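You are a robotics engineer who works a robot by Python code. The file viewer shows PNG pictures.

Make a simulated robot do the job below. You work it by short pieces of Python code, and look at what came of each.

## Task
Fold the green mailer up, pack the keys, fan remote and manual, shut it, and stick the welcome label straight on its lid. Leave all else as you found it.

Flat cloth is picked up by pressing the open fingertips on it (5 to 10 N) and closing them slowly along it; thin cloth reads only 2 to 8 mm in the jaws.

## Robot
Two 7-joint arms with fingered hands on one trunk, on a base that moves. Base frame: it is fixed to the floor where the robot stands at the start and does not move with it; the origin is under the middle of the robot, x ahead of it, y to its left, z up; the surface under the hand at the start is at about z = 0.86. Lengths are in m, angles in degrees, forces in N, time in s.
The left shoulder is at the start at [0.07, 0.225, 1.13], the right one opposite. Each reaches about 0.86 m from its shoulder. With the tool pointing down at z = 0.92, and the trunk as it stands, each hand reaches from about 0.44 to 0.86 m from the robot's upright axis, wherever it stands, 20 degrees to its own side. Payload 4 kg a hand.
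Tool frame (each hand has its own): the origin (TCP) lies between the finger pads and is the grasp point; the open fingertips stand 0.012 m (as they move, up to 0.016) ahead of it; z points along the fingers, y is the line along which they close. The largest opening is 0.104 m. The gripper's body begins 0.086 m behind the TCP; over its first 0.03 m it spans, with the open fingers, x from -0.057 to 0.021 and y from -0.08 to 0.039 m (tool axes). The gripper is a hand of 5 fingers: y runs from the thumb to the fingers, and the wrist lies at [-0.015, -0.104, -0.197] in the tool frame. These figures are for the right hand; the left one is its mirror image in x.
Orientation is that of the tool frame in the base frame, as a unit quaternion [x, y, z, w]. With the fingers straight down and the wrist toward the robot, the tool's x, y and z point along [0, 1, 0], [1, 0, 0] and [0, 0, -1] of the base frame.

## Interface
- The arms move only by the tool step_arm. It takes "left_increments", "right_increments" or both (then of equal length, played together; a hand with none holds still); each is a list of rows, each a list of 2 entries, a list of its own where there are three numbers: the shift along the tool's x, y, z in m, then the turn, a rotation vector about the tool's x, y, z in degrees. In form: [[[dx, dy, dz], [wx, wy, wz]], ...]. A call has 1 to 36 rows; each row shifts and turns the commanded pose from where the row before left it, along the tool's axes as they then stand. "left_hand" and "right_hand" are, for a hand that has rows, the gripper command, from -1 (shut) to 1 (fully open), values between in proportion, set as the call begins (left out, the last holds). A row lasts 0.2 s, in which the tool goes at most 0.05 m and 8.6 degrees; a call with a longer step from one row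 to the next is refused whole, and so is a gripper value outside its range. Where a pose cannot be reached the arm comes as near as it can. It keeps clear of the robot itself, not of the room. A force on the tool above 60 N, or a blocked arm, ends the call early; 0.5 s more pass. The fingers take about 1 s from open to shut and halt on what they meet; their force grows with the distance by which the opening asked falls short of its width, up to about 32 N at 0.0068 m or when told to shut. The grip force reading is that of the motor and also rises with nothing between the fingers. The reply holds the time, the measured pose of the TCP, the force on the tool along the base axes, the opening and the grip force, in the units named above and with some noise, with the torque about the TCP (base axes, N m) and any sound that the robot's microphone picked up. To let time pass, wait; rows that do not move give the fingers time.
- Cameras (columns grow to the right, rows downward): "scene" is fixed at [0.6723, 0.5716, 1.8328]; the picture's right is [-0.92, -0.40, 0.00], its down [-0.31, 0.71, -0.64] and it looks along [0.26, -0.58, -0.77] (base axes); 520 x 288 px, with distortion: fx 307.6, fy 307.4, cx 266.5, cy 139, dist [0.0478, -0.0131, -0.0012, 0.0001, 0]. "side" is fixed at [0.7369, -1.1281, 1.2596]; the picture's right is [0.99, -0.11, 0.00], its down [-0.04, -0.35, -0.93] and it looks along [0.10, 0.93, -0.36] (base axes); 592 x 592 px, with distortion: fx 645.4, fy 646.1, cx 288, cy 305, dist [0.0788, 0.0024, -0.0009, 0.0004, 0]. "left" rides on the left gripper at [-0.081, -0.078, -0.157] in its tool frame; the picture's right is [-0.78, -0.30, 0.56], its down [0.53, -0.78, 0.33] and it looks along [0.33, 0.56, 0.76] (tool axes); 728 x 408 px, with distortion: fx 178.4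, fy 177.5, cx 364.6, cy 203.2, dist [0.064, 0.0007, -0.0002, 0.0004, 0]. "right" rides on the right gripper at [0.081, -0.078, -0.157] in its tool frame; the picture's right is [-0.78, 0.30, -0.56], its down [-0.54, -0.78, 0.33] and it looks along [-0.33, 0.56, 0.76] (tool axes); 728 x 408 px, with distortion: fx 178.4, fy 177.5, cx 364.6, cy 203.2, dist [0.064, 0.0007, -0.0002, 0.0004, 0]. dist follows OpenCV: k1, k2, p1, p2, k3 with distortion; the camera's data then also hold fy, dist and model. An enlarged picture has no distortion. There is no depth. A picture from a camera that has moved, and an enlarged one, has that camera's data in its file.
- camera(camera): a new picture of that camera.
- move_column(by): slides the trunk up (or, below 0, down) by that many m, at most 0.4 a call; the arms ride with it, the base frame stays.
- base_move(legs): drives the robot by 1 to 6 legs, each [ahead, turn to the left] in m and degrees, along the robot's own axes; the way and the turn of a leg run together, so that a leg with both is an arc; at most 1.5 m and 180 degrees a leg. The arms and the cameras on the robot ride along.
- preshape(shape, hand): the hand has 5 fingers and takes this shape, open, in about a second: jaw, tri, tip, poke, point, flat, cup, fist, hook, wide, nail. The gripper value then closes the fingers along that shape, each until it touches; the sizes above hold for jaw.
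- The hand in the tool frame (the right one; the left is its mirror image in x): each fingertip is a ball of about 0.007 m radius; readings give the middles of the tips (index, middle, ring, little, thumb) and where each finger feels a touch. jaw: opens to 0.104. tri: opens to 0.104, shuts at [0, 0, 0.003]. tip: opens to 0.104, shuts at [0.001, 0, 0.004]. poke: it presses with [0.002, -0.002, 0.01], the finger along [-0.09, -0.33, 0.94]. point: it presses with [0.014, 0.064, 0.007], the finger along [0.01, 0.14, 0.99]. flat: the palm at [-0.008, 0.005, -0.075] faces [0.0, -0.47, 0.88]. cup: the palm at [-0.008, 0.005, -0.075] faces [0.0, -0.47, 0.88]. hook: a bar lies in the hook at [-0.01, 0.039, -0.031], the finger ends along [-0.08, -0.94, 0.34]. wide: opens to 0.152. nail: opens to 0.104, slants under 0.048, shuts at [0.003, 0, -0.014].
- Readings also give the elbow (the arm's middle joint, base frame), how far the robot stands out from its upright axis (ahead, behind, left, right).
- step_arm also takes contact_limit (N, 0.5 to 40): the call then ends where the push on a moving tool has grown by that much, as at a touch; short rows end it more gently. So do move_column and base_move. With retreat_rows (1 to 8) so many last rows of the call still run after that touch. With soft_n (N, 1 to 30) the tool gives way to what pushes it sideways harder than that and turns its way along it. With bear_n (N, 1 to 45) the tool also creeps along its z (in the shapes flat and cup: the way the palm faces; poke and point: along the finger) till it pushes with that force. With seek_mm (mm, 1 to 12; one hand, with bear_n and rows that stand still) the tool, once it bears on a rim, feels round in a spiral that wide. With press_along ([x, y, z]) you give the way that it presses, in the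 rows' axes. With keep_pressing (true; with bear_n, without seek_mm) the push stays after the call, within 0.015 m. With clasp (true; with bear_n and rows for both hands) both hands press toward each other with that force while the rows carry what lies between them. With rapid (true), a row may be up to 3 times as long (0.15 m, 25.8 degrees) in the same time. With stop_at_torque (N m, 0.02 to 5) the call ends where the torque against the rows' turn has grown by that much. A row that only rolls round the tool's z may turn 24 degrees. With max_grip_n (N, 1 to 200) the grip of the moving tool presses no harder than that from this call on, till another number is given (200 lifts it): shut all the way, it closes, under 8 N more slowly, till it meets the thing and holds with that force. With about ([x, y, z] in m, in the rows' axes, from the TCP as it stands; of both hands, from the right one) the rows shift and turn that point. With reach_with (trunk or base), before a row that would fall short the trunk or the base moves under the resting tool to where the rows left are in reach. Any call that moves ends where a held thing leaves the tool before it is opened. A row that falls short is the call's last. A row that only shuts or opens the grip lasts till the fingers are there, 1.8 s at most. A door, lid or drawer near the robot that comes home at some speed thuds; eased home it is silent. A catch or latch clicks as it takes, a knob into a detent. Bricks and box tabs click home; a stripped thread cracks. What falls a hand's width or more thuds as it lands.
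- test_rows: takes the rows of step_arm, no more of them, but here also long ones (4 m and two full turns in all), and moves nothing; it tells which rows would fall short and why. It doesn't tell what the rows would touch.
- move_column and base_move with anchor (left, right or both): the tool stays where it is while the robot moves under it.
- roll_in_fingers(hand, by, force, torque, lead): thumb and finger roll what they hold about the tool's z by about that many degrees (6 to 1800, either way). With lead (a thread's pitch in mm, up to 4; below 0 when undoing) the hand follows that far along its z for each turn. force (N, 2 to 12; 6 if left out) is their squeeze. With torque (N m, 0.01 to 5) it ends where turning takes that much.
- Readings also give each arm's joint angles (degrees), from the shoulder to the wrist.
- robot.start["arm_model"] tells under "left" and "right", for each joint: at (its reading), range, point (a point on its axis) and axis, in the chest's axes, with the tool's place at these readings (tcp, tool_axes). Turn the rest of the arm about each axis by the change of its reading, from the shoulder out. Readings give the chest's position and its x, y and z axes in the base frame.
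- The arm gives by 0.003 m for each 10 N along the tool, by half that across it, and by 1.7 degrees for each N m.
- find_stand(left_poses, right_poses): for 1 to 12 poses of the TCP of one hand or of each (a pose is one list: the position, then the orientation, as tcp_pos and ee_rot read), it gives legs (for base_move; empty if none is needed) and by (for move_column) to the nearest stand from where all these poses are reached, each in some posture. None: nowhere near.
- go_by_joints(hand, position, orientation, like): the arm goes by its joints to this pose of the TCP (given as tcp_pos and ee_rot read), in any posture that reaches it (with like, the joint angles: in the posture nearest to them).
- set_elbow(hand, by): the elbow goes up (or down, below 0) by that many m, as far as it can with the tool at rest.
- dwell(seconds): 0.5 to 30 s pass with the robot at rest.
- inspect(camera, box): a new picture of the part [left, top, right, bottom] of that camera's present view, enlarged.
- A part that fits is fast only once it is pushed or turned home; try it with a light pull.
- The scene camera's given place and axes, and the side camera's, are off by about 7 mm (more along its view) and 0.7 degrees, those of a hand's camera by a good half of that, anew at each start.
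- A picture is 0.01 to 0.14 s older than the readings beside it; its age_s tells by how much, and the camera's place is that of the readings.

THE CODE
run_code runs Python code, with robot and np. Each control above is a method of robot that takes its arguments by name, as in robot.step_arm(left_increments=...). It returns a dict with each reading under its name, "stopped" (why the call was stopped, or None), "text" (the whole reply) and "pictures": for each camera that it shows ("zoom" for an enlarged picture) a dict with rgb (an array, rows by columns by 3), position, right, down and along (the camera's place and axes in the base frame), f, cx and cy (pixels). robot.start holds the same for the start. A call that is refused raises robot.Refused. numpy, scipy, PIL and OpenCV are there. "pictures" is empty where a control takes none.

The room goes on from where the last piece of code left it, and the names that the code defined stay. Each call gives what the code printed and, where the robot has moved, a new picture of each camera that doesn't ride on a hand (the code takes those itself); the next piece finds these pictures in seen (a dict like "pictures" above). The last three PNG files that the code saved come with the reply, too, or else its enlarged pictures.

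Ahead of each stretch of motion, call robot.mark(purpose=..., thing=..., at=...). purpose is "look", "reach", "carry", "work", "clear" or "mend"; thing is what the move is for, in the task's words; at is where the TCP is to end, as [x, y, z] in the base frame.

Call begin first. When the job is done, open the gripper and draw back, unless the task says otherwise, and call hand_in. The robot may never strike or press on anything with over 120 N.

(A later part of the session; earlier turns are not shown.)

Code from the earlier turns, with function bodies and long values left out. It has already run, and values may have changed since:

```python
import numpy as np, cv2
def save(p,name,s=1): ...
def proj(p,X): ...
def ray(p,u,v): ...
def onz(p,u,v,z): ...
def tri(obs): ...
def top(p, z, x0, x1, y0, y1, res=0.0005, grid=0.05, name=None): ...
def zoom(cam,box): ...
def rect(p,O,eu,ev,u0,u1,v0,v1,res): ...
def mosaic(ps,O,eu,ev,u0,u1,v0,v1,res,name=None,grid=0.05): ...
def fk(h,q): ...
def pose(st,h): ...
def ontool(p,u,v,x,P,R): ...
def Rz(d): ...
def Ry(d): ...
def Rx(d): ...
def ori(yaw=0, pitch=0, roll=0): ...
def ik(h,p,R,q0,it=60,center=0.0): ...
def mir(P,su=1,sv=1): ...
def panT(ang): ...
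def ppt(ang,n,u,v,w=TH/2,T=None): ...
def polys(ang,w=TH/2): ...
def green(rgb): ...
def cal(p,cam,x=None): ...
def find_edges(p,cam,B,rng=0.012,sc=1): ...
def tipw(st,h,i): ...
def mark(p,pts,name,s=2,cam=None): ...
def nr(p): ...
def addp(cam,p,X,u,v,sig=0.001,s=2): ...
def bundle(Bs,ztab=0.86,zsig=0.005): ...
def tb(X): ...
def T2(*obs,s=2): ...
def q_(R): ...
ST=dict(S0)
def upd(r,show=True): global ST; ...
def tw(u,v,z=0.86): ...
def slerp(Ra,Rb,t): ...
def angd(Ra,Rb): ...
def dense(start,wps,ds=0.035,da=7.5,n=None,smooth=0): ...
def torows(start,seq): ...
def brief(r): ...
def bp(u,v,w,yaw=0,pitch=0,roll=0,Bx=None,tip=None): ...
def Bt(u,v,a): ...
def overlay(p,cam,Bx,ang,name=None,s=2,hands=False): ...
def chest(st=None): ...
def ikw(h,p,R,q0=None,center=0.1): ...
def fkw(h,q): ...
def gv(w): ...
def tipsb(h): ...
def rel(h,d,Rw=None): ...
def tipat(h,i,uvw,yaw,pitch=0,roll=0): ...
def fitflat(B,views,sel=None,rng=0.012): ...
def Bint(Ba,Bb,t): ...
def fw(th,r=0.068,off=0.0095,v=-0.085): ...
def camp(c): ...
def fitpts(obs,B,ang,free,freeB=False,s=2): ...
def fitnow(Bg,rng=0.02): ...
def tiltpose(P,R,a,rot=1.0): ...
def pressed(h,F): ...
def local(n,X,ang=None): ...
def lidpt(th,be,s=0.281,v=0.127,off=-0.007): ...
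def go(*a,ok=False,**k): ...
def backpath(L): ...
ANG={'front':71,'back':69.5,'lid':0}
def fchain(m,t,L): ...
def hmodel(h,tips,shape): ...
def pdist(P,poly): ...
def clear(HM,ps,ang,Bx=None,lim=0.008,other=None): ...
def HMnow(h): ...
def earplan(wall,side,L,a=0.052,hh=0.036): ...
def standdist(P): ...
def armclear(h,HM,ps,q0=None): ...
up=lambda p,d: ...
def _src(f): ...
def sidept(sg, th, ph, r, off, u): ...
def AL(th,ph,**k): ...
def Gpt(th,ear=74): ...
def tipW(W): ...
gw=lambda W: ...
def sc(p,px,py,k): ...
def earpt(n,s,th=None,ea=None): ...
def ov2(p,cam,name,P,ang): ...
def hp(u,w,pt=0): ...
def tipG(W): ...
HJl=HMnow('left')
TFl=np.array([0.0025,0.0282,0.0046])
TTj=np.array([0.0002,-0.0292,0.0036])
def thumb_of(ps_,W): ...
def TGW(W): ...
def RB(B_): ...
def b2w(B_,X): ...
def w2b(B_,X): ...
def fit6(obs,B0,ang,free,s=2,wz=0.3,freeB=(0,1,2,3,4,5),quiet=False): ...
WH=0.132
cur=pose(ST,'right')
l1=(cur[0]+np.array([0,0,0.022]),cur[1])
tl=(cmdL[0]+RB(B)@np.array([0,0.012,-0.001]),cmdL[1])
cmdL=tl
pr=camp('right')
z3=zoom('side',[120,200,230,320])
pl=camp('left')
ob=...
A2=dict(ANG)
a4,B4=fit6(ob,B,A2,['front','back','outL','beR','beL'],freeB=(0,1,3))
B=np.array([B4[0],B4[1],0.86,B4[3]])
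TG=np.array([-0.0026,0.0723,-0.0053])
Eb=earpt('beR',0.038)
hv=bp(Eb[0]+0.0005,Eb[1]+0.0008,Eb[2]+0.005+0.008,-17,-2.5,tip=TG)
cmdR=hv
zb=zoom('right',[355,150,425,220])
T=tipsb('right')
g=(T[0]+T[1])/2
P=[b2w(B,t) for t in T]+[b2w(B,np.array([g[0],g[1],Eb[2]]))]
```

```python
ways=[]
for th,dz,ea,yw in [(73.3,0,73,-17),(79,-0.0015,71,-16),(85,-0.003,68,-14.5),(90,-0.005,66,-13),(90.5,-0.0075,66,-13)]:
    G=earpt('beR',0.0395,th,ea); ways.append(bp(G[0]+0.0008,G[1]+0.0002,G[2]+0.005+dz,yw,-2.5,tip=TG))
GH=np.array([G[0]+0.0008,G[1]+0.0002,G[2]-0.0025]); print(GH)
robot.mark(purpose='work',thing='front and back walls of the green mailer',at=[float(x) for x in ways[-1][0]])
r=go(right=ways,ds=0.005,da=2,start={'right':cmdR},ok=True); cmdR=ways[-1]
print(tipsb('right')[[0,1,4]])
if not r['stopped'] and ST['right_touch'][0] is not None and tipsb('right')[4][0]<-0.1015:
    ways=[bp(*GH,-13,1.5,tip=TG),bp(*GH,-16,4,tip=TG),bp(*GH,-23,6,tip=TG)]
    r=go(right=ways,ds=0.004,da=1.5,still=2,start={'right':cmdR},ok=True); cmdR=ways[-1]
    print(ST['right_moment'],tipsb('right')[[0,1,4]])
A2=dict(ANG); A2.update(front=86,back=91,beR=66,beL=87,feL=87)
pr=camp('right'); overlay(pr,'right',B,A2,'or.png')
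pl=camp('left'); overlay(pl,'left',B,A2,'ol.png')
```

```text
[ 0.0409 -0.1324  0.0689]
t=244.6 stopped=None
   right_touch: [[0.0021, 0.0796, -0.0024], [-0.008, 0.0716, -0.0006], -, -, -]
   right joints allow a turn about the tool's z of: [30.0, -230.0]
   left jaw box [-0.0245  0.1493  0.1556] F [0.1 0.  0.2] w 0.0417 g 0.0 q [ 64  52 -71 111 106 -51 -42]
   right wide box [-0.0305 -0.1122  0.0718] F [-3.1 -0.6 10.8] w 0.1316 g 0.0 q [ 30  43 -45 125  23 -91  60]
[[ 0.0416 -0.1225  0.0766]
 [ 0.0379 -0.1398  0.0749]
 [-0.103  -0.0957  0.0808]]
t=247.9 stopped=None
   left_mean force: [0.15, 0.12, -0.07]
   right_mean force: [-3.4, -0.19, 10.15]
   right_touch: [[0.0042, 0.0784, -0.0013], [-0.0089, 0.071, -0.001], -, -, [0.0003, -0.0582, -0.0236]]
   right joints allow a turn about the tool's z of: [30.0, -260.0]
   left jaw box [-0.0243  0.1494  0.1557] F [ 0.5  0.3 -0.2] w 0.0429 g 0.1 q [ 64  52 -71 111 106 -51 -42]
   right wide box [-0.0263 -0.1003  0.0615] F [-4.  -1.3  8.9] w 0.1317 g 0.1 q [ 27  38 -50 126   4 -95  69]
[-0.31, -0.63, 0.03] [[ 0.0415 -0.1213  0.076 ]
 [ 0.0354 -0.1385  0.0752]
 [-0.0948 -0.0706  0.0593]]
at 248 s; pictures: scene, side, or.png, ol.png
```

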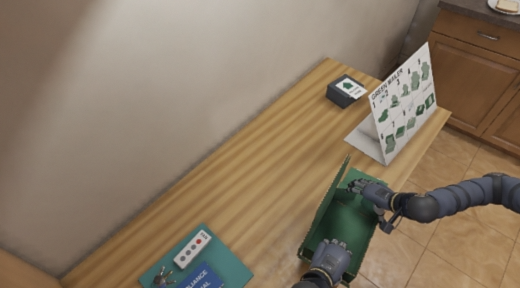

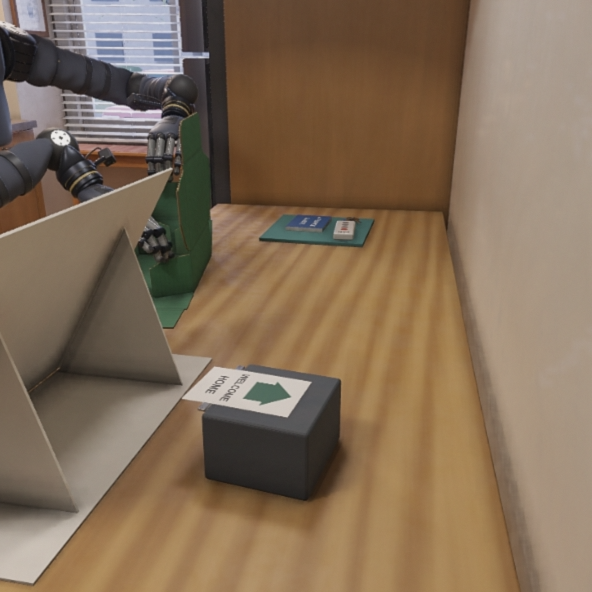

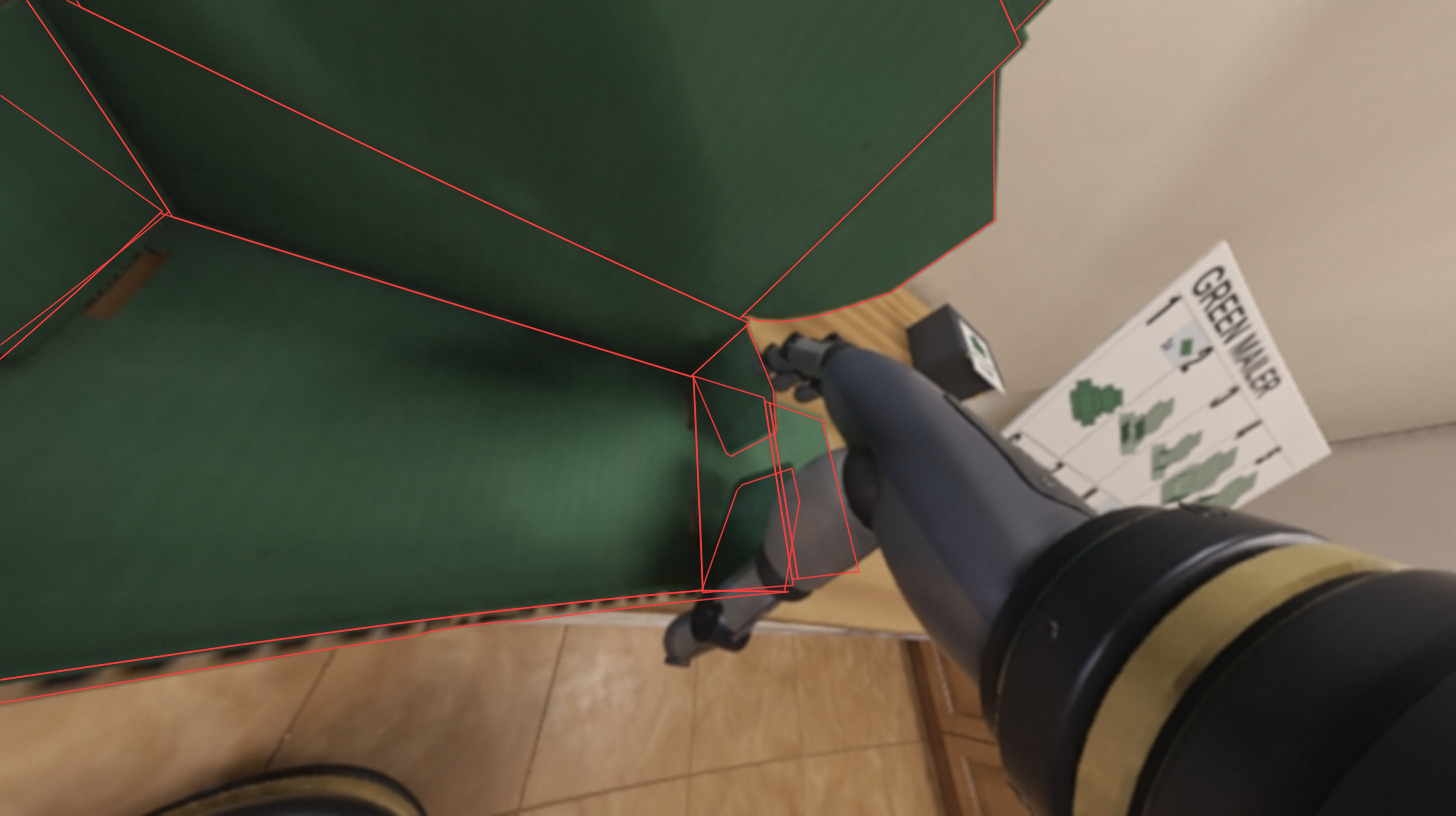

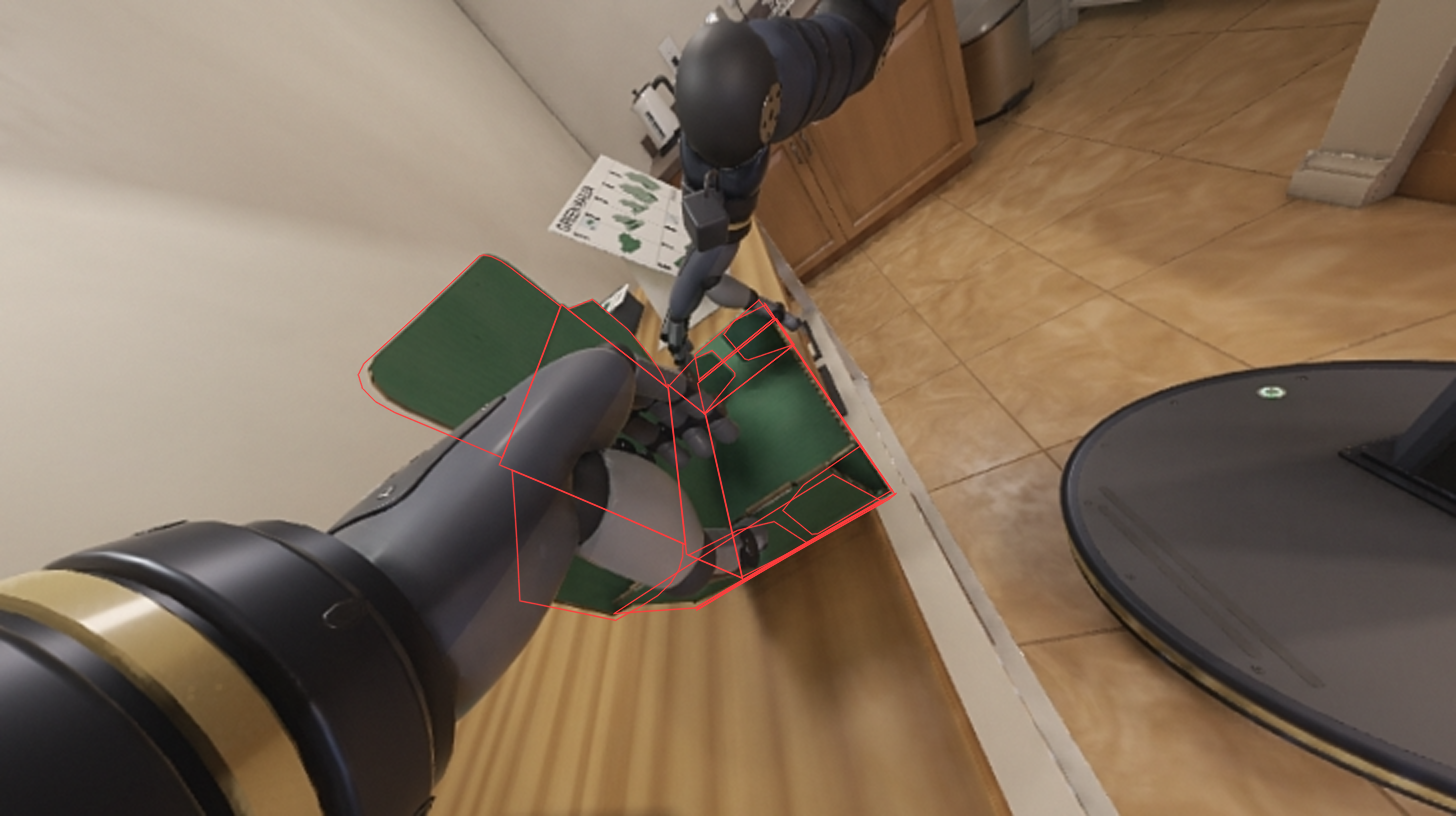

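```python
ANG.update(front=87,back=91,beR=66,beL=87,feL=87)
HR=HMnow('right'); oth=(HR,pose(ST,'right'))
U0=-0.010
def fp(v,w,pt): return bp(U0,v,w,-90,pt,tip=TFl)
def roll_pose(sg,th,ph,r,pt,off=0.0082):
    X=sidept(1,th,ph,r,off,U0); return fp(X[1],X[2],pt)
pre=[fp(0.160,0.172,15),fp(0.188,0.163,16),fp(0.188,0.132,20)]
plan=[(66,15,0.062,21),(78,18,0.061,22),(88,25,0.059,22),(90,48,0.054,22),(90,72,0.048,21),(90,95,0.043,20),(90,115,0.043,14),(90,135,0.056,6)]
for p_ in pre: print(clear(HJl,p_,AL(62,15),lim=0.012,other=oth))
RW=[]
for th,ph,r_,pt in plan:
    p_=roll_pose(1,th,ph,r_,pt); RW.append(p_)
    print(th,ph,np.round(sidept(1,th,ph,r_,0.0082,U0),4),'thumb',w2b(B,p_[0]+p_[1]@TTj).round(4),clear(HJl,p_,AL(th,ph),lim=0.012,other=oth),round(ikw('left',p_[0],p_[1])[2],1))
r=go(left=pre+RW,test=True,start={'left':cmdL})
```

```text
middle2-inL:-1 middle3-inL:-0 ring3-inL:3 ring2-inL:4 index2-inL:4 index3-inL:5 little3-inL:10
66 15 [-0.01    0.1687  0.1312] thumb [-0.0123  0.2226  0.1115] middle2-inL:-8 middle3-inL:-7 ring3-inL:-6 ring2-inL:-5 index2-inL:-5 index3-inL:-4 little3-inL:1 little2-inL:9 35.6
78 18 [-0.01    0.1376  0.1379] thumb [-0.0123  0.1912  0.1173] middle2-inL:-5 middle3-inL:-5 ring2-inL:-2 ring3-inL:-1 index3-inL:-1 index2-inL:-0 little3-inL:6 35.3
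88 25 [-0.01    0.1074  0.1358] thumb [-0.0123  0.161   0.1153] index3-inL:-1 middle2-inL:0 middle3-inL:0 ring3-inL:2 ring2-inL:4 index2-inL:5 little3-inL:10 35.8
90 48 [-0.01    0.0864  0.1217] thumb [-0.0123  0.14    0.1011] index3-inL:-1 middle3-inL:0 ring3-inL:4 middle2-inL:8 index2-inL:11 37.4
90 72 [-0.01    0.0781  0.1036] thumb [-0.0123  0.132   0.084 ] index3-inL:-1 middle3-inL:0 ring3-inL:4 thumb3-spL:5 thumb3-outL:5 thumb3-inL:8 39.0
90 95 [-0.01   0.077  0.087] thumb [-0.0123  0.1313  0.0683] index3-inL:-0 middle3-inL:-0 thumb3-feL:3 thumb3-outL:3 ring3-inL:4 thumb3-spL:7 40.3
90 115 [-0.01    0.0769  0.073 ] thumb [-0.0123  0.1329  0.0601] index3-inL:-0 middle3-inL:-0 thumb3-feL:3 ring3-inL:4 thumb3-outL:4 thumb3-spL:11 thumb3-beL:12 40.6
90 135 [-0.01    0.0723  0.0507] thumb [-0.0123  0.1295  0.0457] middle3-inL:-0 index3-inL:-0 thumb3-feL:-0 thumb3-outL:1 ring3-inL:3 thumb2-feL:5 thumb2-outL:6 thumb2-spL:7 thumb3-beL:10 thumb3-spL:11 little3-inL:12 thumb2-inL:12 42.2
13 rows: every row is in reach
at 248 s; pictures: scene, side
```

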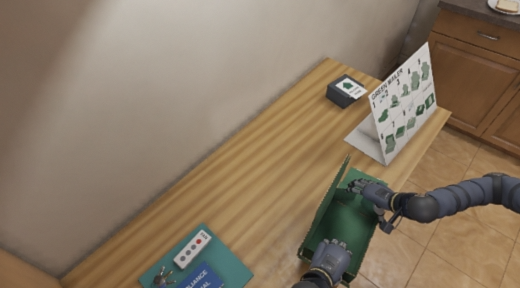

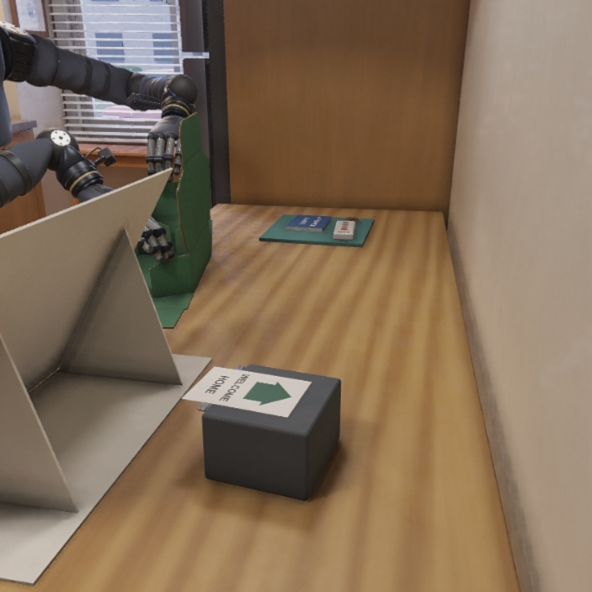

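```python
TFl=np.array([0.0025,0.0312,0.0046]); TTj=np.array([0.0002,-0.0322,0.0036])
pre=[fp(0.160,0.172,15),fp(0.191,0.163,16),fp(0.191,0.134,20)]
RW=[roll_pose(1,*q) for q in plan]
tr=(cmdR[0]+RB(B)@np.array([-0.001,0,0]),cmdR[1])
robot.mark(purpose='reach',thing='left inner wall of the green mailer',at=[float(x) for x in pre[-1][0]])
r=go(left=pre,right=[tr],ds=0.02,start={'left':cmdL,'right':cmdR},left_hand=gv(0.048)); cmdL=pre[-1]; cmdR=tr
robot.mark(purpose='work',thing='left inner wall of the green mailer',at=[float(x) for x in RW[4][0]])
r=go(left=RW[:5],ds=0.008,still=2,start={'left':cmdL}); cmdL=RW[4]
print(tipsb('left'))
A2=AL(90,72,beL=90,feL=90)
pl=camp('left'); overlay(pl,'left',B,A2,'ol.png')
pr=camp('right'); overlay(pr,'right',B,A2,'or.png')
z3=zoom('side',[120,180,230,300]); save(z3,'z3.png',2)
```

```text
t=250.3 stopped=None
   right_touch: [[0.0032, 0.0793, -0.001], [-0.0096, 0.0698, -0.0008], -, -, [-0.0003, -0.0583, -0.0226]]
   left joints allow a turn about the tool's z of: [150.0, -30.0]
   right joints allow a turn about the tool's z of: [30.0, -260.0]
   left jaw box [-0.014   0.2195  0.1272] F [-0.8  0.9  0. ] w 0.0476 g 0.0 q [ 54  63 -67 109 119 -47 -60]
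   right wide box [-0.0263 -0.1011  0.0594] F [-1.3  0.   9.5] w 0.1317 g 0.1 q [ 27  38 -50 126   4 -95  69]
t=254.8 stopped=None
   left_mean force: [1.02, -0.22, 2.17]
   left_touch: [-, -, -, -, [0.0001, -0.0307, 0.0101]]
   right_mean force: [-0.68, -1.88, 8.82]
   right_touch: [[0.0042, 0.0791, -0.0022], -, -, -, [0.0012, -0.0581, -0.0229]]
   left joints allow a turn about the tool's z of: [160.0, -10.0]
   left jaw box [-0.014   0.107   0.0981] F [ 0.3 -0.1  2. ] w 0.0473 g 0.0 q [ 57  46 -74 106 103 -38 -45]
   right wide box [-0.0252 -0.1027  0.0609] F [ 0.1 -1.9  8.8] w 0.1322 g 0.1 q [ 27  38 -50 126   4 -95  70]
[[-0.0205  0.0766  0.1059]
 [-0.0034  0.0772  0.1063]
 [ 0.0133  0.0777  0.109 ]
 [ 0.028   0.0795  0.1226]
 [-0.0138  0.136   0.0839]]
at 255 s; pictures: scene, side, ol.png, or.png, z3.png
```

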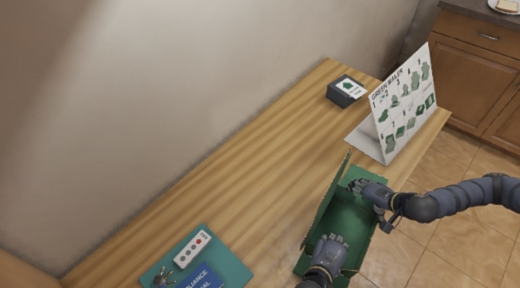

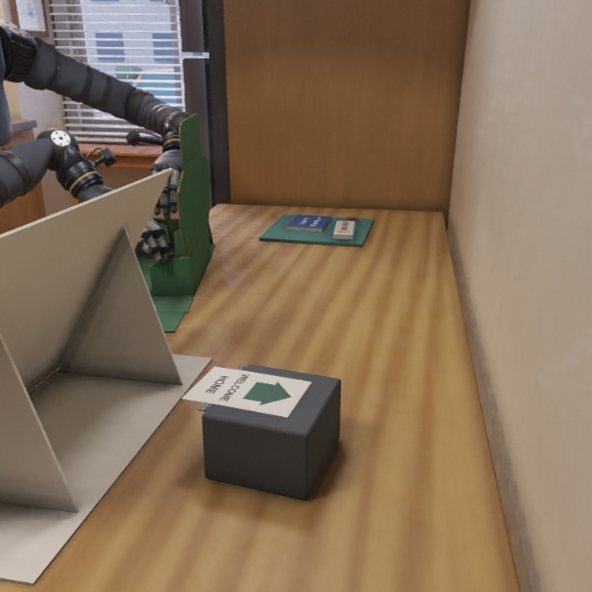

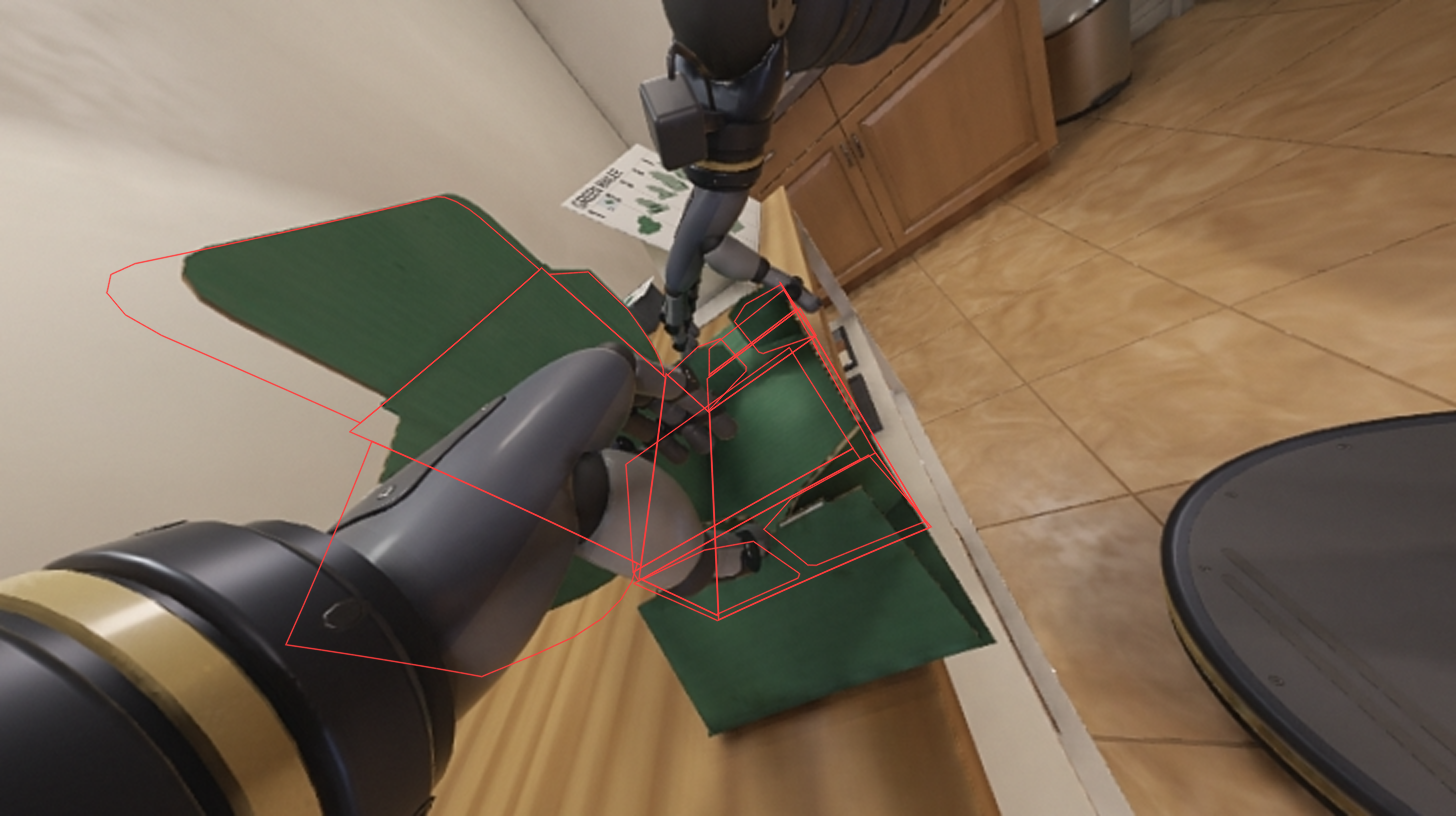

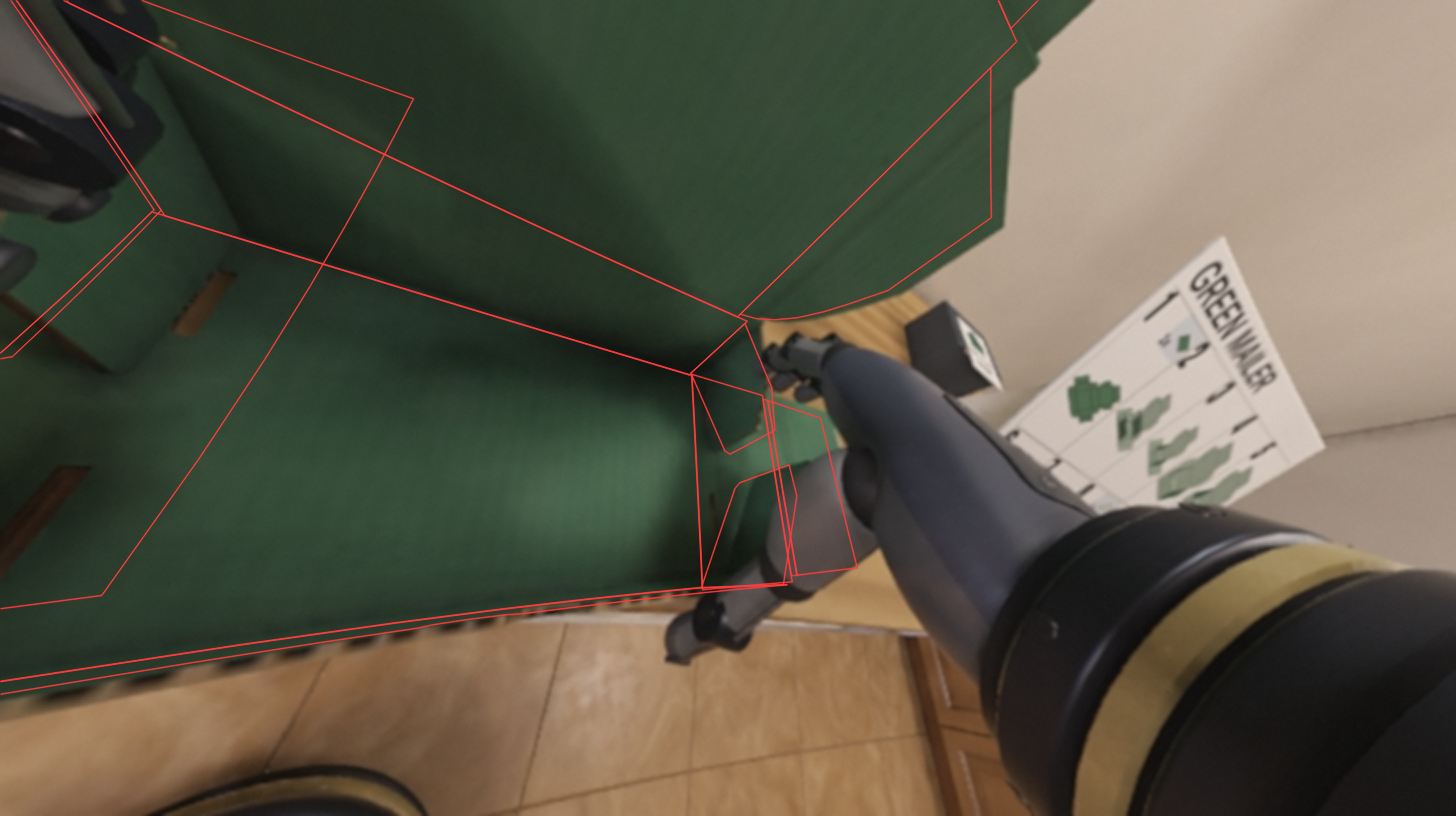

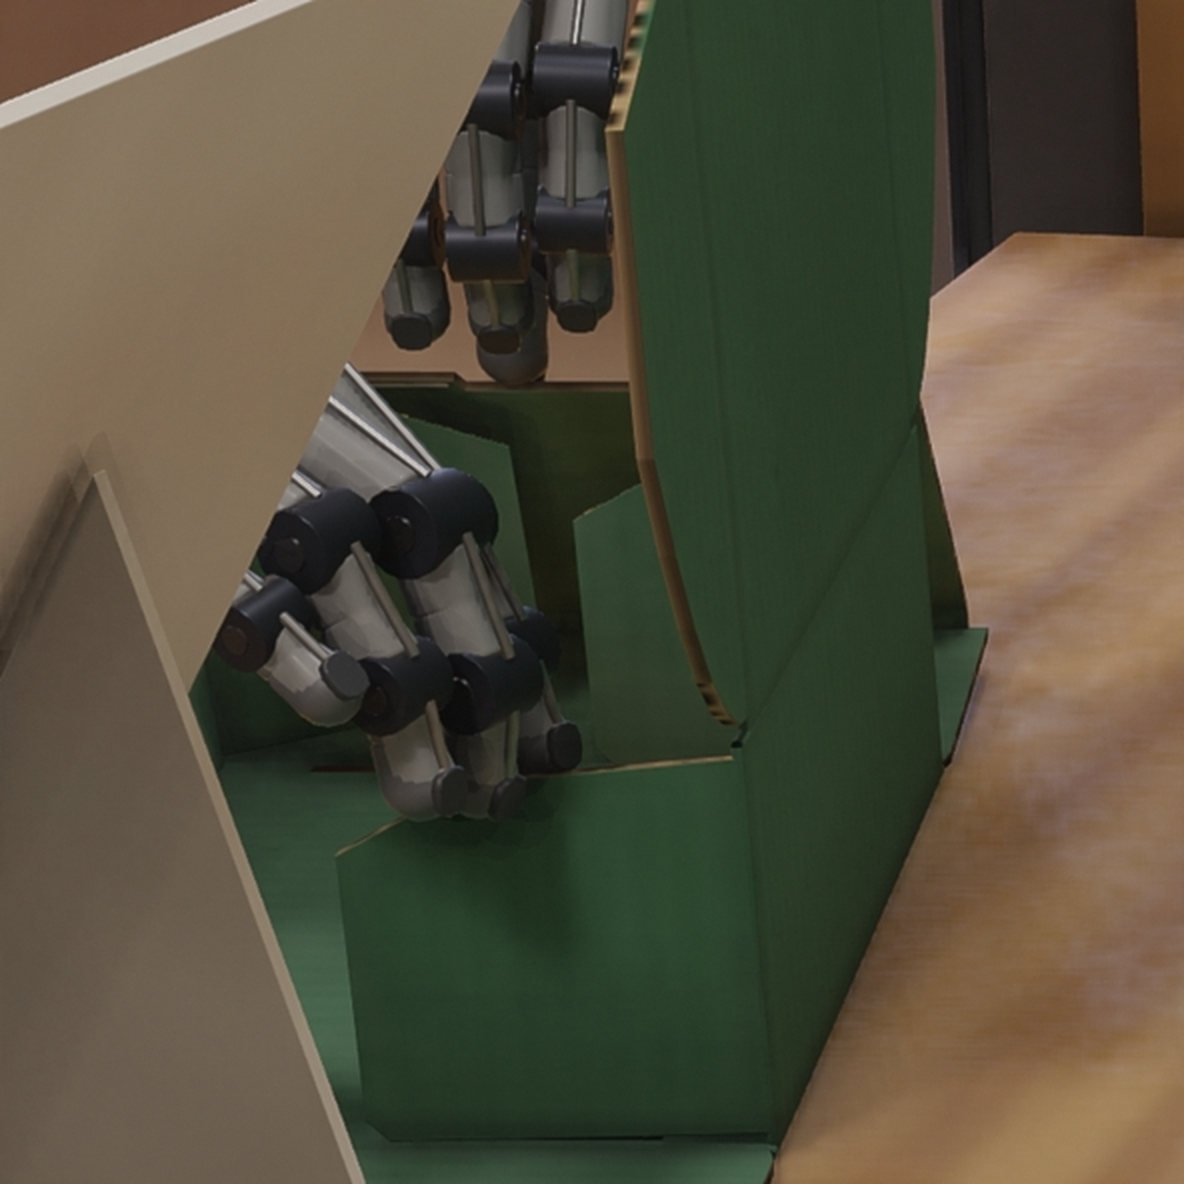

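```python
z1=zoom('left',[360,190,520,350]); save(z1,'z1.png',2)
z2=zoom('right',[0,60,200,330]); save(z2,'z2.png',2)
ps=camp('scene'); z4=zoom('scene',[270,180,400,288]); save(z4,'z4.png',2)
```

```text
at 255 s; pictures: z1.png, z2.png, z4.png
```

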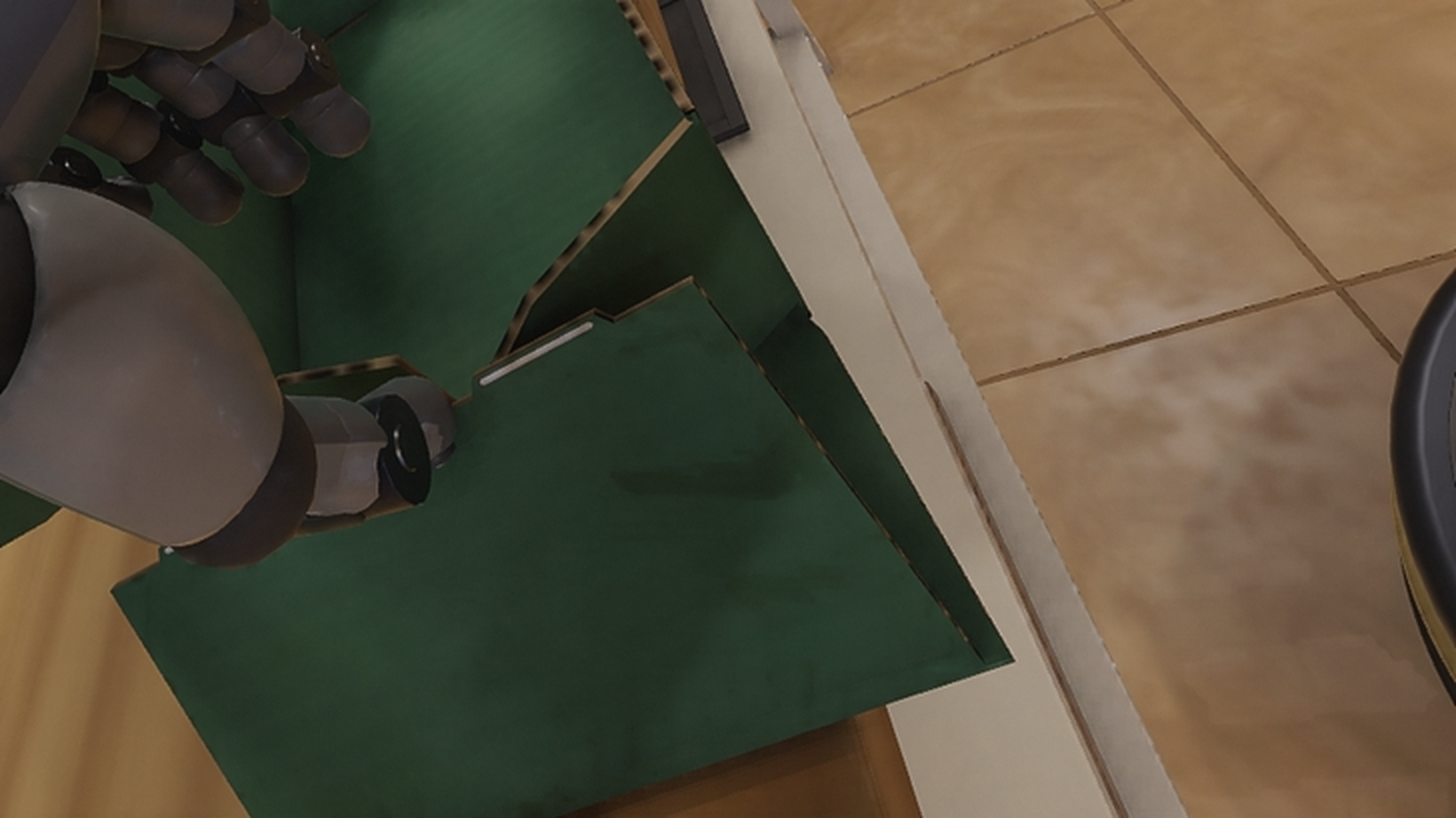

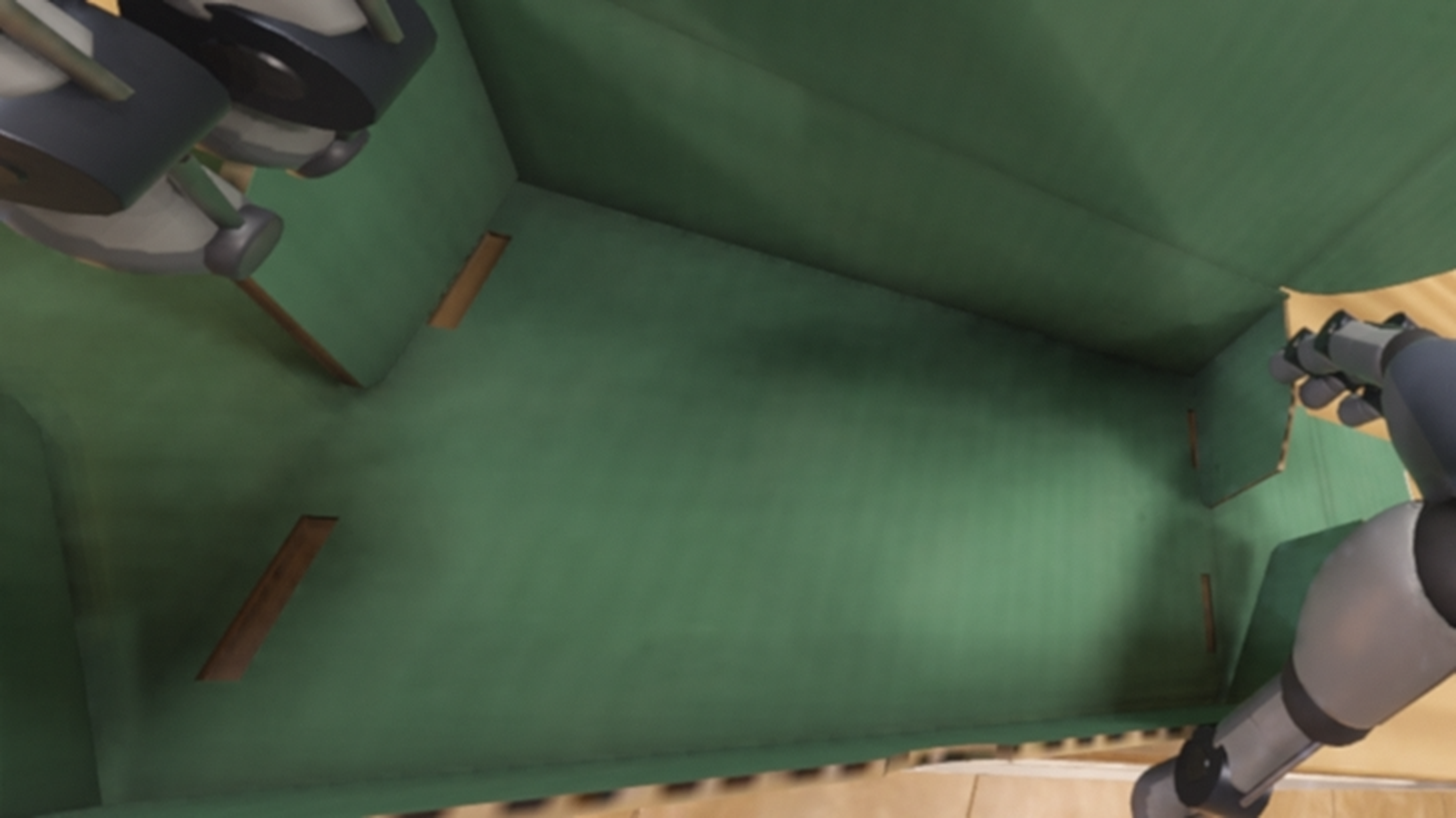

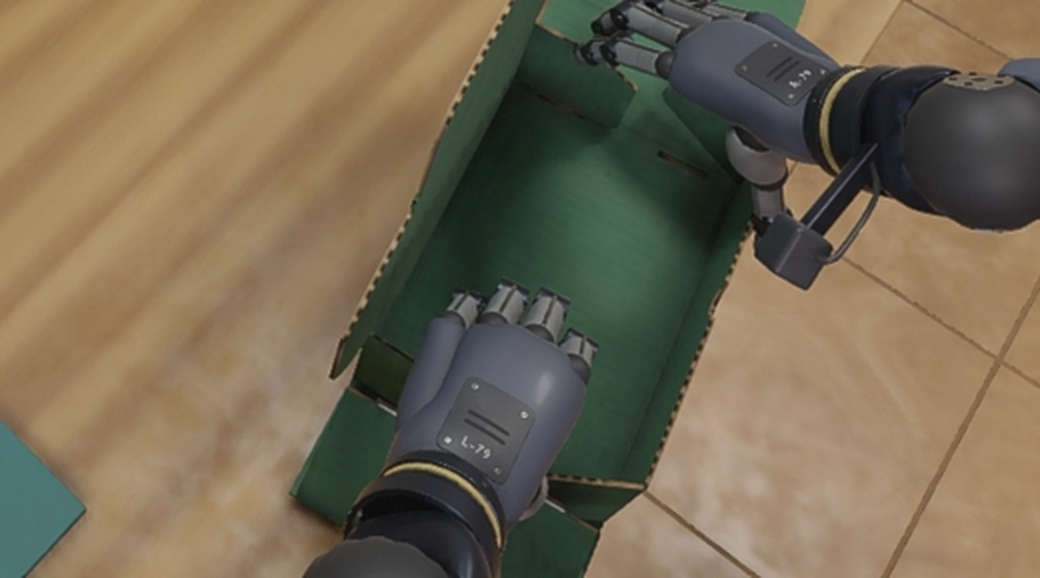

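```python
ob=[('right',z2,(470,280),'floor',0.041,0.1128,0.003),('right',z2,(518,182),'floor',0.0753,0.115,0.003),('right',z2,(269,598),'floor',-0.041,0.1128,0.003),
('right',z2,(1193,438),'floor',0.041,-0.1128,0.003),('right',z2,(1209,613),'floor',-0.041,-0.1128,0.003),('right',z2,(1284,470),'beR',0.1335,-0.1888,0.0015),('right',z2,(1287,297),'back',0.152,-0.1165,0.0015),
('right',z2,(358,385),'beL',0.0835,0.1888,0.0015),('right',pr,(1004,226),'duR',0.2725,-0.1743,0.0015),
('left',z1,(690,113),'front',-0.152,0.1165,0.0015),('left',z1,(813,320),'floor',-0.0768,0.119,0.0015),('left',z1,(1013,660),'outL',-0.078,0.1955,0.0),('left',z1,(693,279),'inL',-0.0712,0.275,0.0015),('left',z1,(113,590),'inL',0.0712,0.275,0.0015),
('left',z1,(526,300),'feL',-0.1465,0.1635,0.0015),('left',pl,(711,736),'outL',0.078,0.1955,0.0),
('side',z3,(775,1155),'floor',0.0768,-0.119,0.0015),('side',z3,(739,742),'back',0.152,-0.1165,0.0015),('side',z3,(987,630),'outL',0.078,0.1955,0.003),('side',z3,(337,856),'beR',0.1335,-0.1888,0.0015),
('side',z3,(508,444),'feL',-0.1335,0.1888,0.0015),('side',z3,(575,519),'beL',0.1335,0.1888,0.0015),('side',z3,(222,762),'floor',-0.0753,0.117,0.003)]
A2=dict(ANG); A2.update(outL=3,spL=70,inL=50,beL=87,feL=67,beR=88)
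a4,B4=fit6(ob,B,A2,['front','back','outL','spL','inL','beR','beL','feL'],freeB=(0,1,3))
overlay(pl,'left',B4,a4,'ol.png'); overlay(z1,'left',B4,a4,'z1.png')
print(tb(B4[:3]), tb(b2w(B4,(-0.078,0.1955,0))),tb(b2w(B4,(-0.06,0.186,0))))
print([w2b(B4,b2w(B,t)).round(4) for t in tipsb('left')],[w2b(B4,b2w(B,t)).round(4) for t in tipsb('right')])
```

```text
{'front': 84.9, 'back': 91.8, 'outL': 6.8, 'spL': 117.4, 'inL': -0.0, 'beR': 89.1, 'beL': 89.0, 'feL': 66.3} [ 0.6264  0.0913  0.86   -7.1252  0.      0.    ] res mm [1.7 0.7 1.9 0.6 1.1 0.2 0.8 0.5 1.4 0.4 1.2 1.6 1.  0.1 0.5 1.3 1.3 0.8 2.2 0.6 0.5 0.6 1.1 0. ]
[0.577  0.2604 0.86  ] [0.4698 0.4415 0.86  ] [0.489  0.4349 0.86  ]
[array([-0.0226,  0.0941,  0.1059]), array([-0.0055,  0.0945,  0.1063]), array([0.0112, 0.0947, 0.109 ]), array([0.026 , 0.0963, 0.1226]), array([-0.0151,  0.1534,  0.0839])] [array([ 0.0383, -0.1086,  0.0755]), array([ 0.0313, -0.1247,  0.0731]), array([ 0.0243, -0.1394,  0.0785]), array([ 0.0126, -0.151 ,  0.0982]), array([-0.098 , -0.0538,  0.0581])]
at 255 s; pictures: ol.png, z1.png
```

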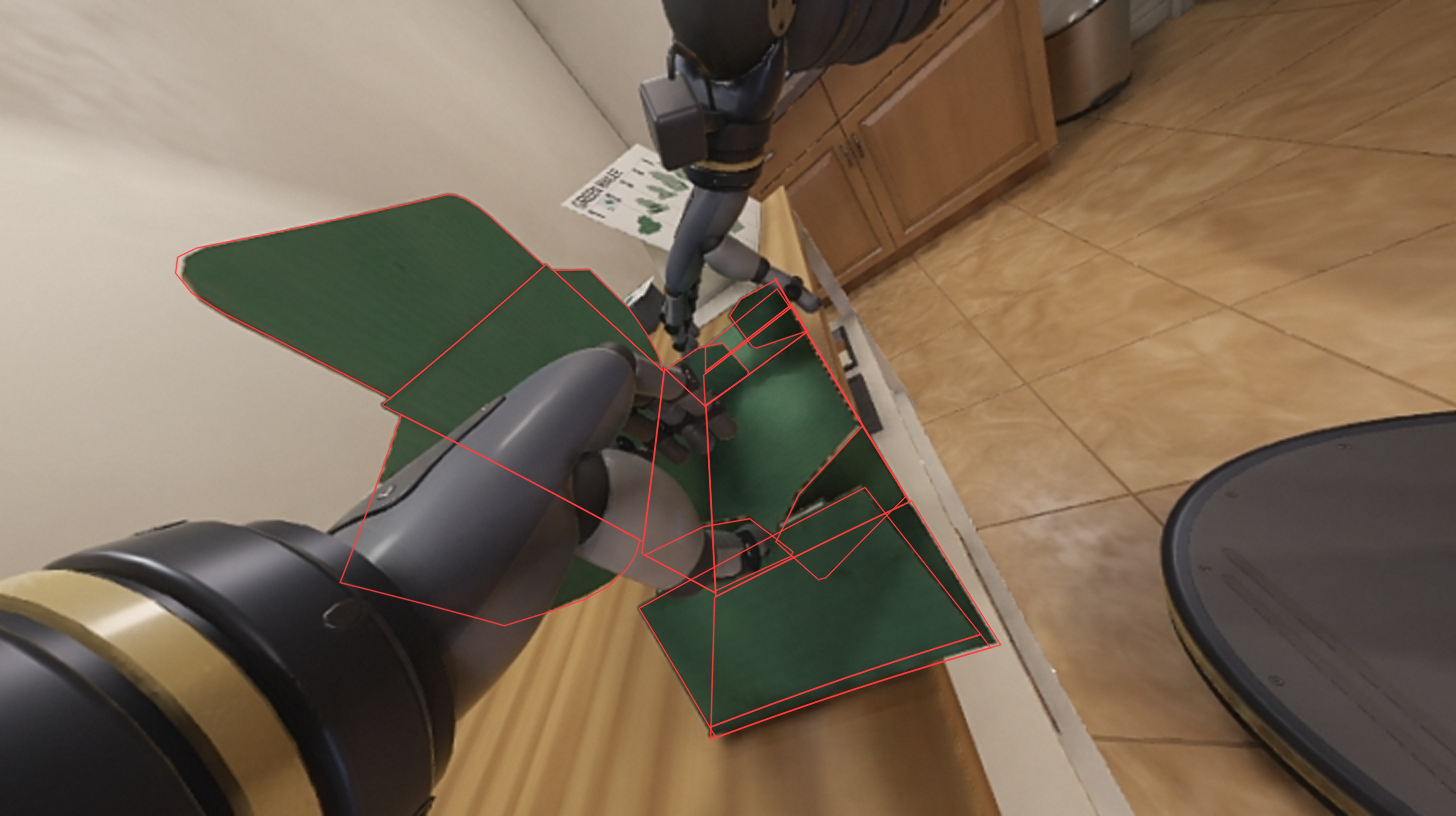

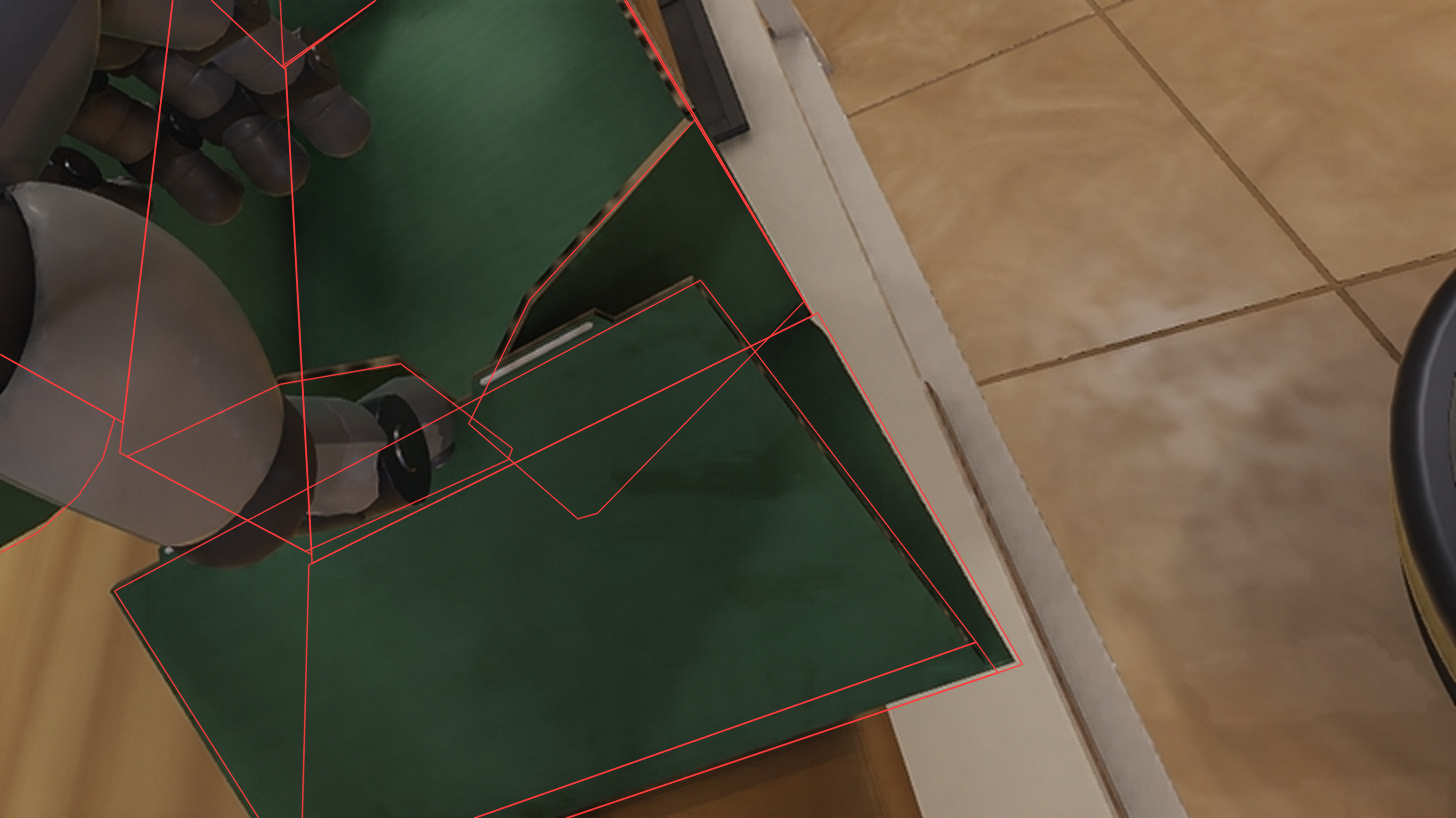

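```python
Bp=B.copy(); B=np.array([B4[0],B4[1],0.86,B4[3]]); ANG.update(front=85,back=91.8,outL=15,spL=70,inL=0,beR=89,beL=89,feL=66)
def tp(u,v,w,yaw,pt): return bp(u,v,w,yaw,pt,tip=TTj)
lw=[tp(-0.016,0.162,0.108,-90,22),tp(-0.025,0.205,0.128,-88,28),tp(-0.045,0.262,0.112,-84,38),tp(-0.060,0.292,0.065,-80,48)]
oth=(HMnow('right'),pose(ST,'right')); HJl=HMnow('left')
for p_ in lw: print(clear(HJl,p_,ANG,lim=0.015,other=oth),np.round(ikw('left',p_[0],p_[1])[0]),round(ikw('left',p_[0],p_[1])[2],1))
def vp(th,pt,u,yaw,r=0.068,off=0.0088):
    a=np.radians(th); return tp(u,0.119+r*np.cos(a)+off*np.sin(a),0.0015+r*np.sin(a)-off*np.cos(a),yaw,pt)
planV=[(15,55,-0.064,-80),(25,55,-0.062,-80),(38,52,-0.056,-82),(52,45,-0.048,-85),(66,37,-0.042,-88),(79,29,-0.040,-90),(90,22,-0.040,-90)]
q0=None
for th,pt,u,yw in planV:
    p_=vp(th,pt,u,yw); F=w2b(B,p_[0]+p_[1]@TFl); a=np.radians(th); H=np.array([0.119+0.0765*np.cos(a),0.0015+0.0765*np.sin(a)])
    d=np.array([H[0]-F[1],F[2]-H[1]]); el=np.degrees(np.arctan2(d[1],d[0])-np.arcsin(0.0085/np.linalg.norm(d))); ph=180-el-th
    q0,e,m=ikw('left',p_[0],p_[1],q0=q0)[:3]
    print(th,F.round(4),'phi',round(ph),clear(HJl,p_,AL(th,0,spL=ph),lim=0.008,other=oth),np.round(q0),round(m,1))
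r=go(left=lw+[vp(*q) for q in planV],test=True,start={'left':cmdL})
```

```text
[ 58.  49. -72. 108. 105. -39. -44.] 35.6
 [ 51.  59. -65. 113. 117. -37. -55.] 31.0
 [ 25.  68. -46. 114. 140. -37. -83.] 24.3
 [  -4.   60.  -21.  107.  147.  -46. -102.] 17.0
15 [-0.0553  0.1507  0.062 ] phi 129 thumb3-outL:-3 thumb3-spL:-2 index3-inL:0 middle3-inL:2 thumb3-inL:3 thumb2-spL:4 thumb2-outL:4 ring3-inL:7 [   1.   40.  -30.  100.  139.  -44. -107.] 25.0
25 [-0.0533  0.1481  0.0736] phi 119 thumb3-outL:-1 thumb3-spL:-0 index3-inL:0 middle3-inL:2 thumb3-inL:5 thumb2-spL:6 thumb2-outL:6 ring3-inL:7 middle3-feL:8 [   1.   39.  -28.  101.  135.  -44. -103.] 28.6
38 [-0.0482  0.1389  0.0858] phi 108 thumb3-outL:-1 index3-inL:0 thumb3-spL:1 middle3-inL:2 middle3-feL:6 ring3-inL:6 thumb3-inL:6 index3-feL:8 thumb2-outL:8 [  6.  42. -32. 103. 132. -42. -96.] 31.8
52 [-0.0417  0.1226  0.0938] phi 101 thumb3-outL:-1 index3-inL:1 middle3-inL:2 thumb3-spL:2 ring3-inL:5 thumb3-inL:7 [ 16.  45. -41. 106. 125. -38. -84.] 38.3
66 [-0.0379  0.1036  0.0974] phi 94 thumb3-outL:-1 index3-inL:1 middle3-inL:2 thumb3-spL:2 ring3-inL:4 thumb3-inL:8 [ 29.  47. -51. 107. 114. -37. -68.] 37.0
79 [-0.0377  0.0847  0.0964] phi 88 thumb3-feL:-5 thumb3-outL:-1 index3-inL:1 middle3-inL:1 thumb3-spL:3 ring3-inL:4 [ 40.  45. -61. 108. 102. -37. -53.] 36.0
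90 [-0.0377  0.0686  0.0923] phi 83 thumb3-feL:-5 thumb3-outL:-1 index3-inL:1 middle3-inL:1 thumb3-spL:3 ring3-inL:4 thumb2-feL:6 [ 48.  43. -67. 109.  91. -39. -38.] 35.3
20 rows: every row is in reach
at 255 s; pictures: scene, side
```

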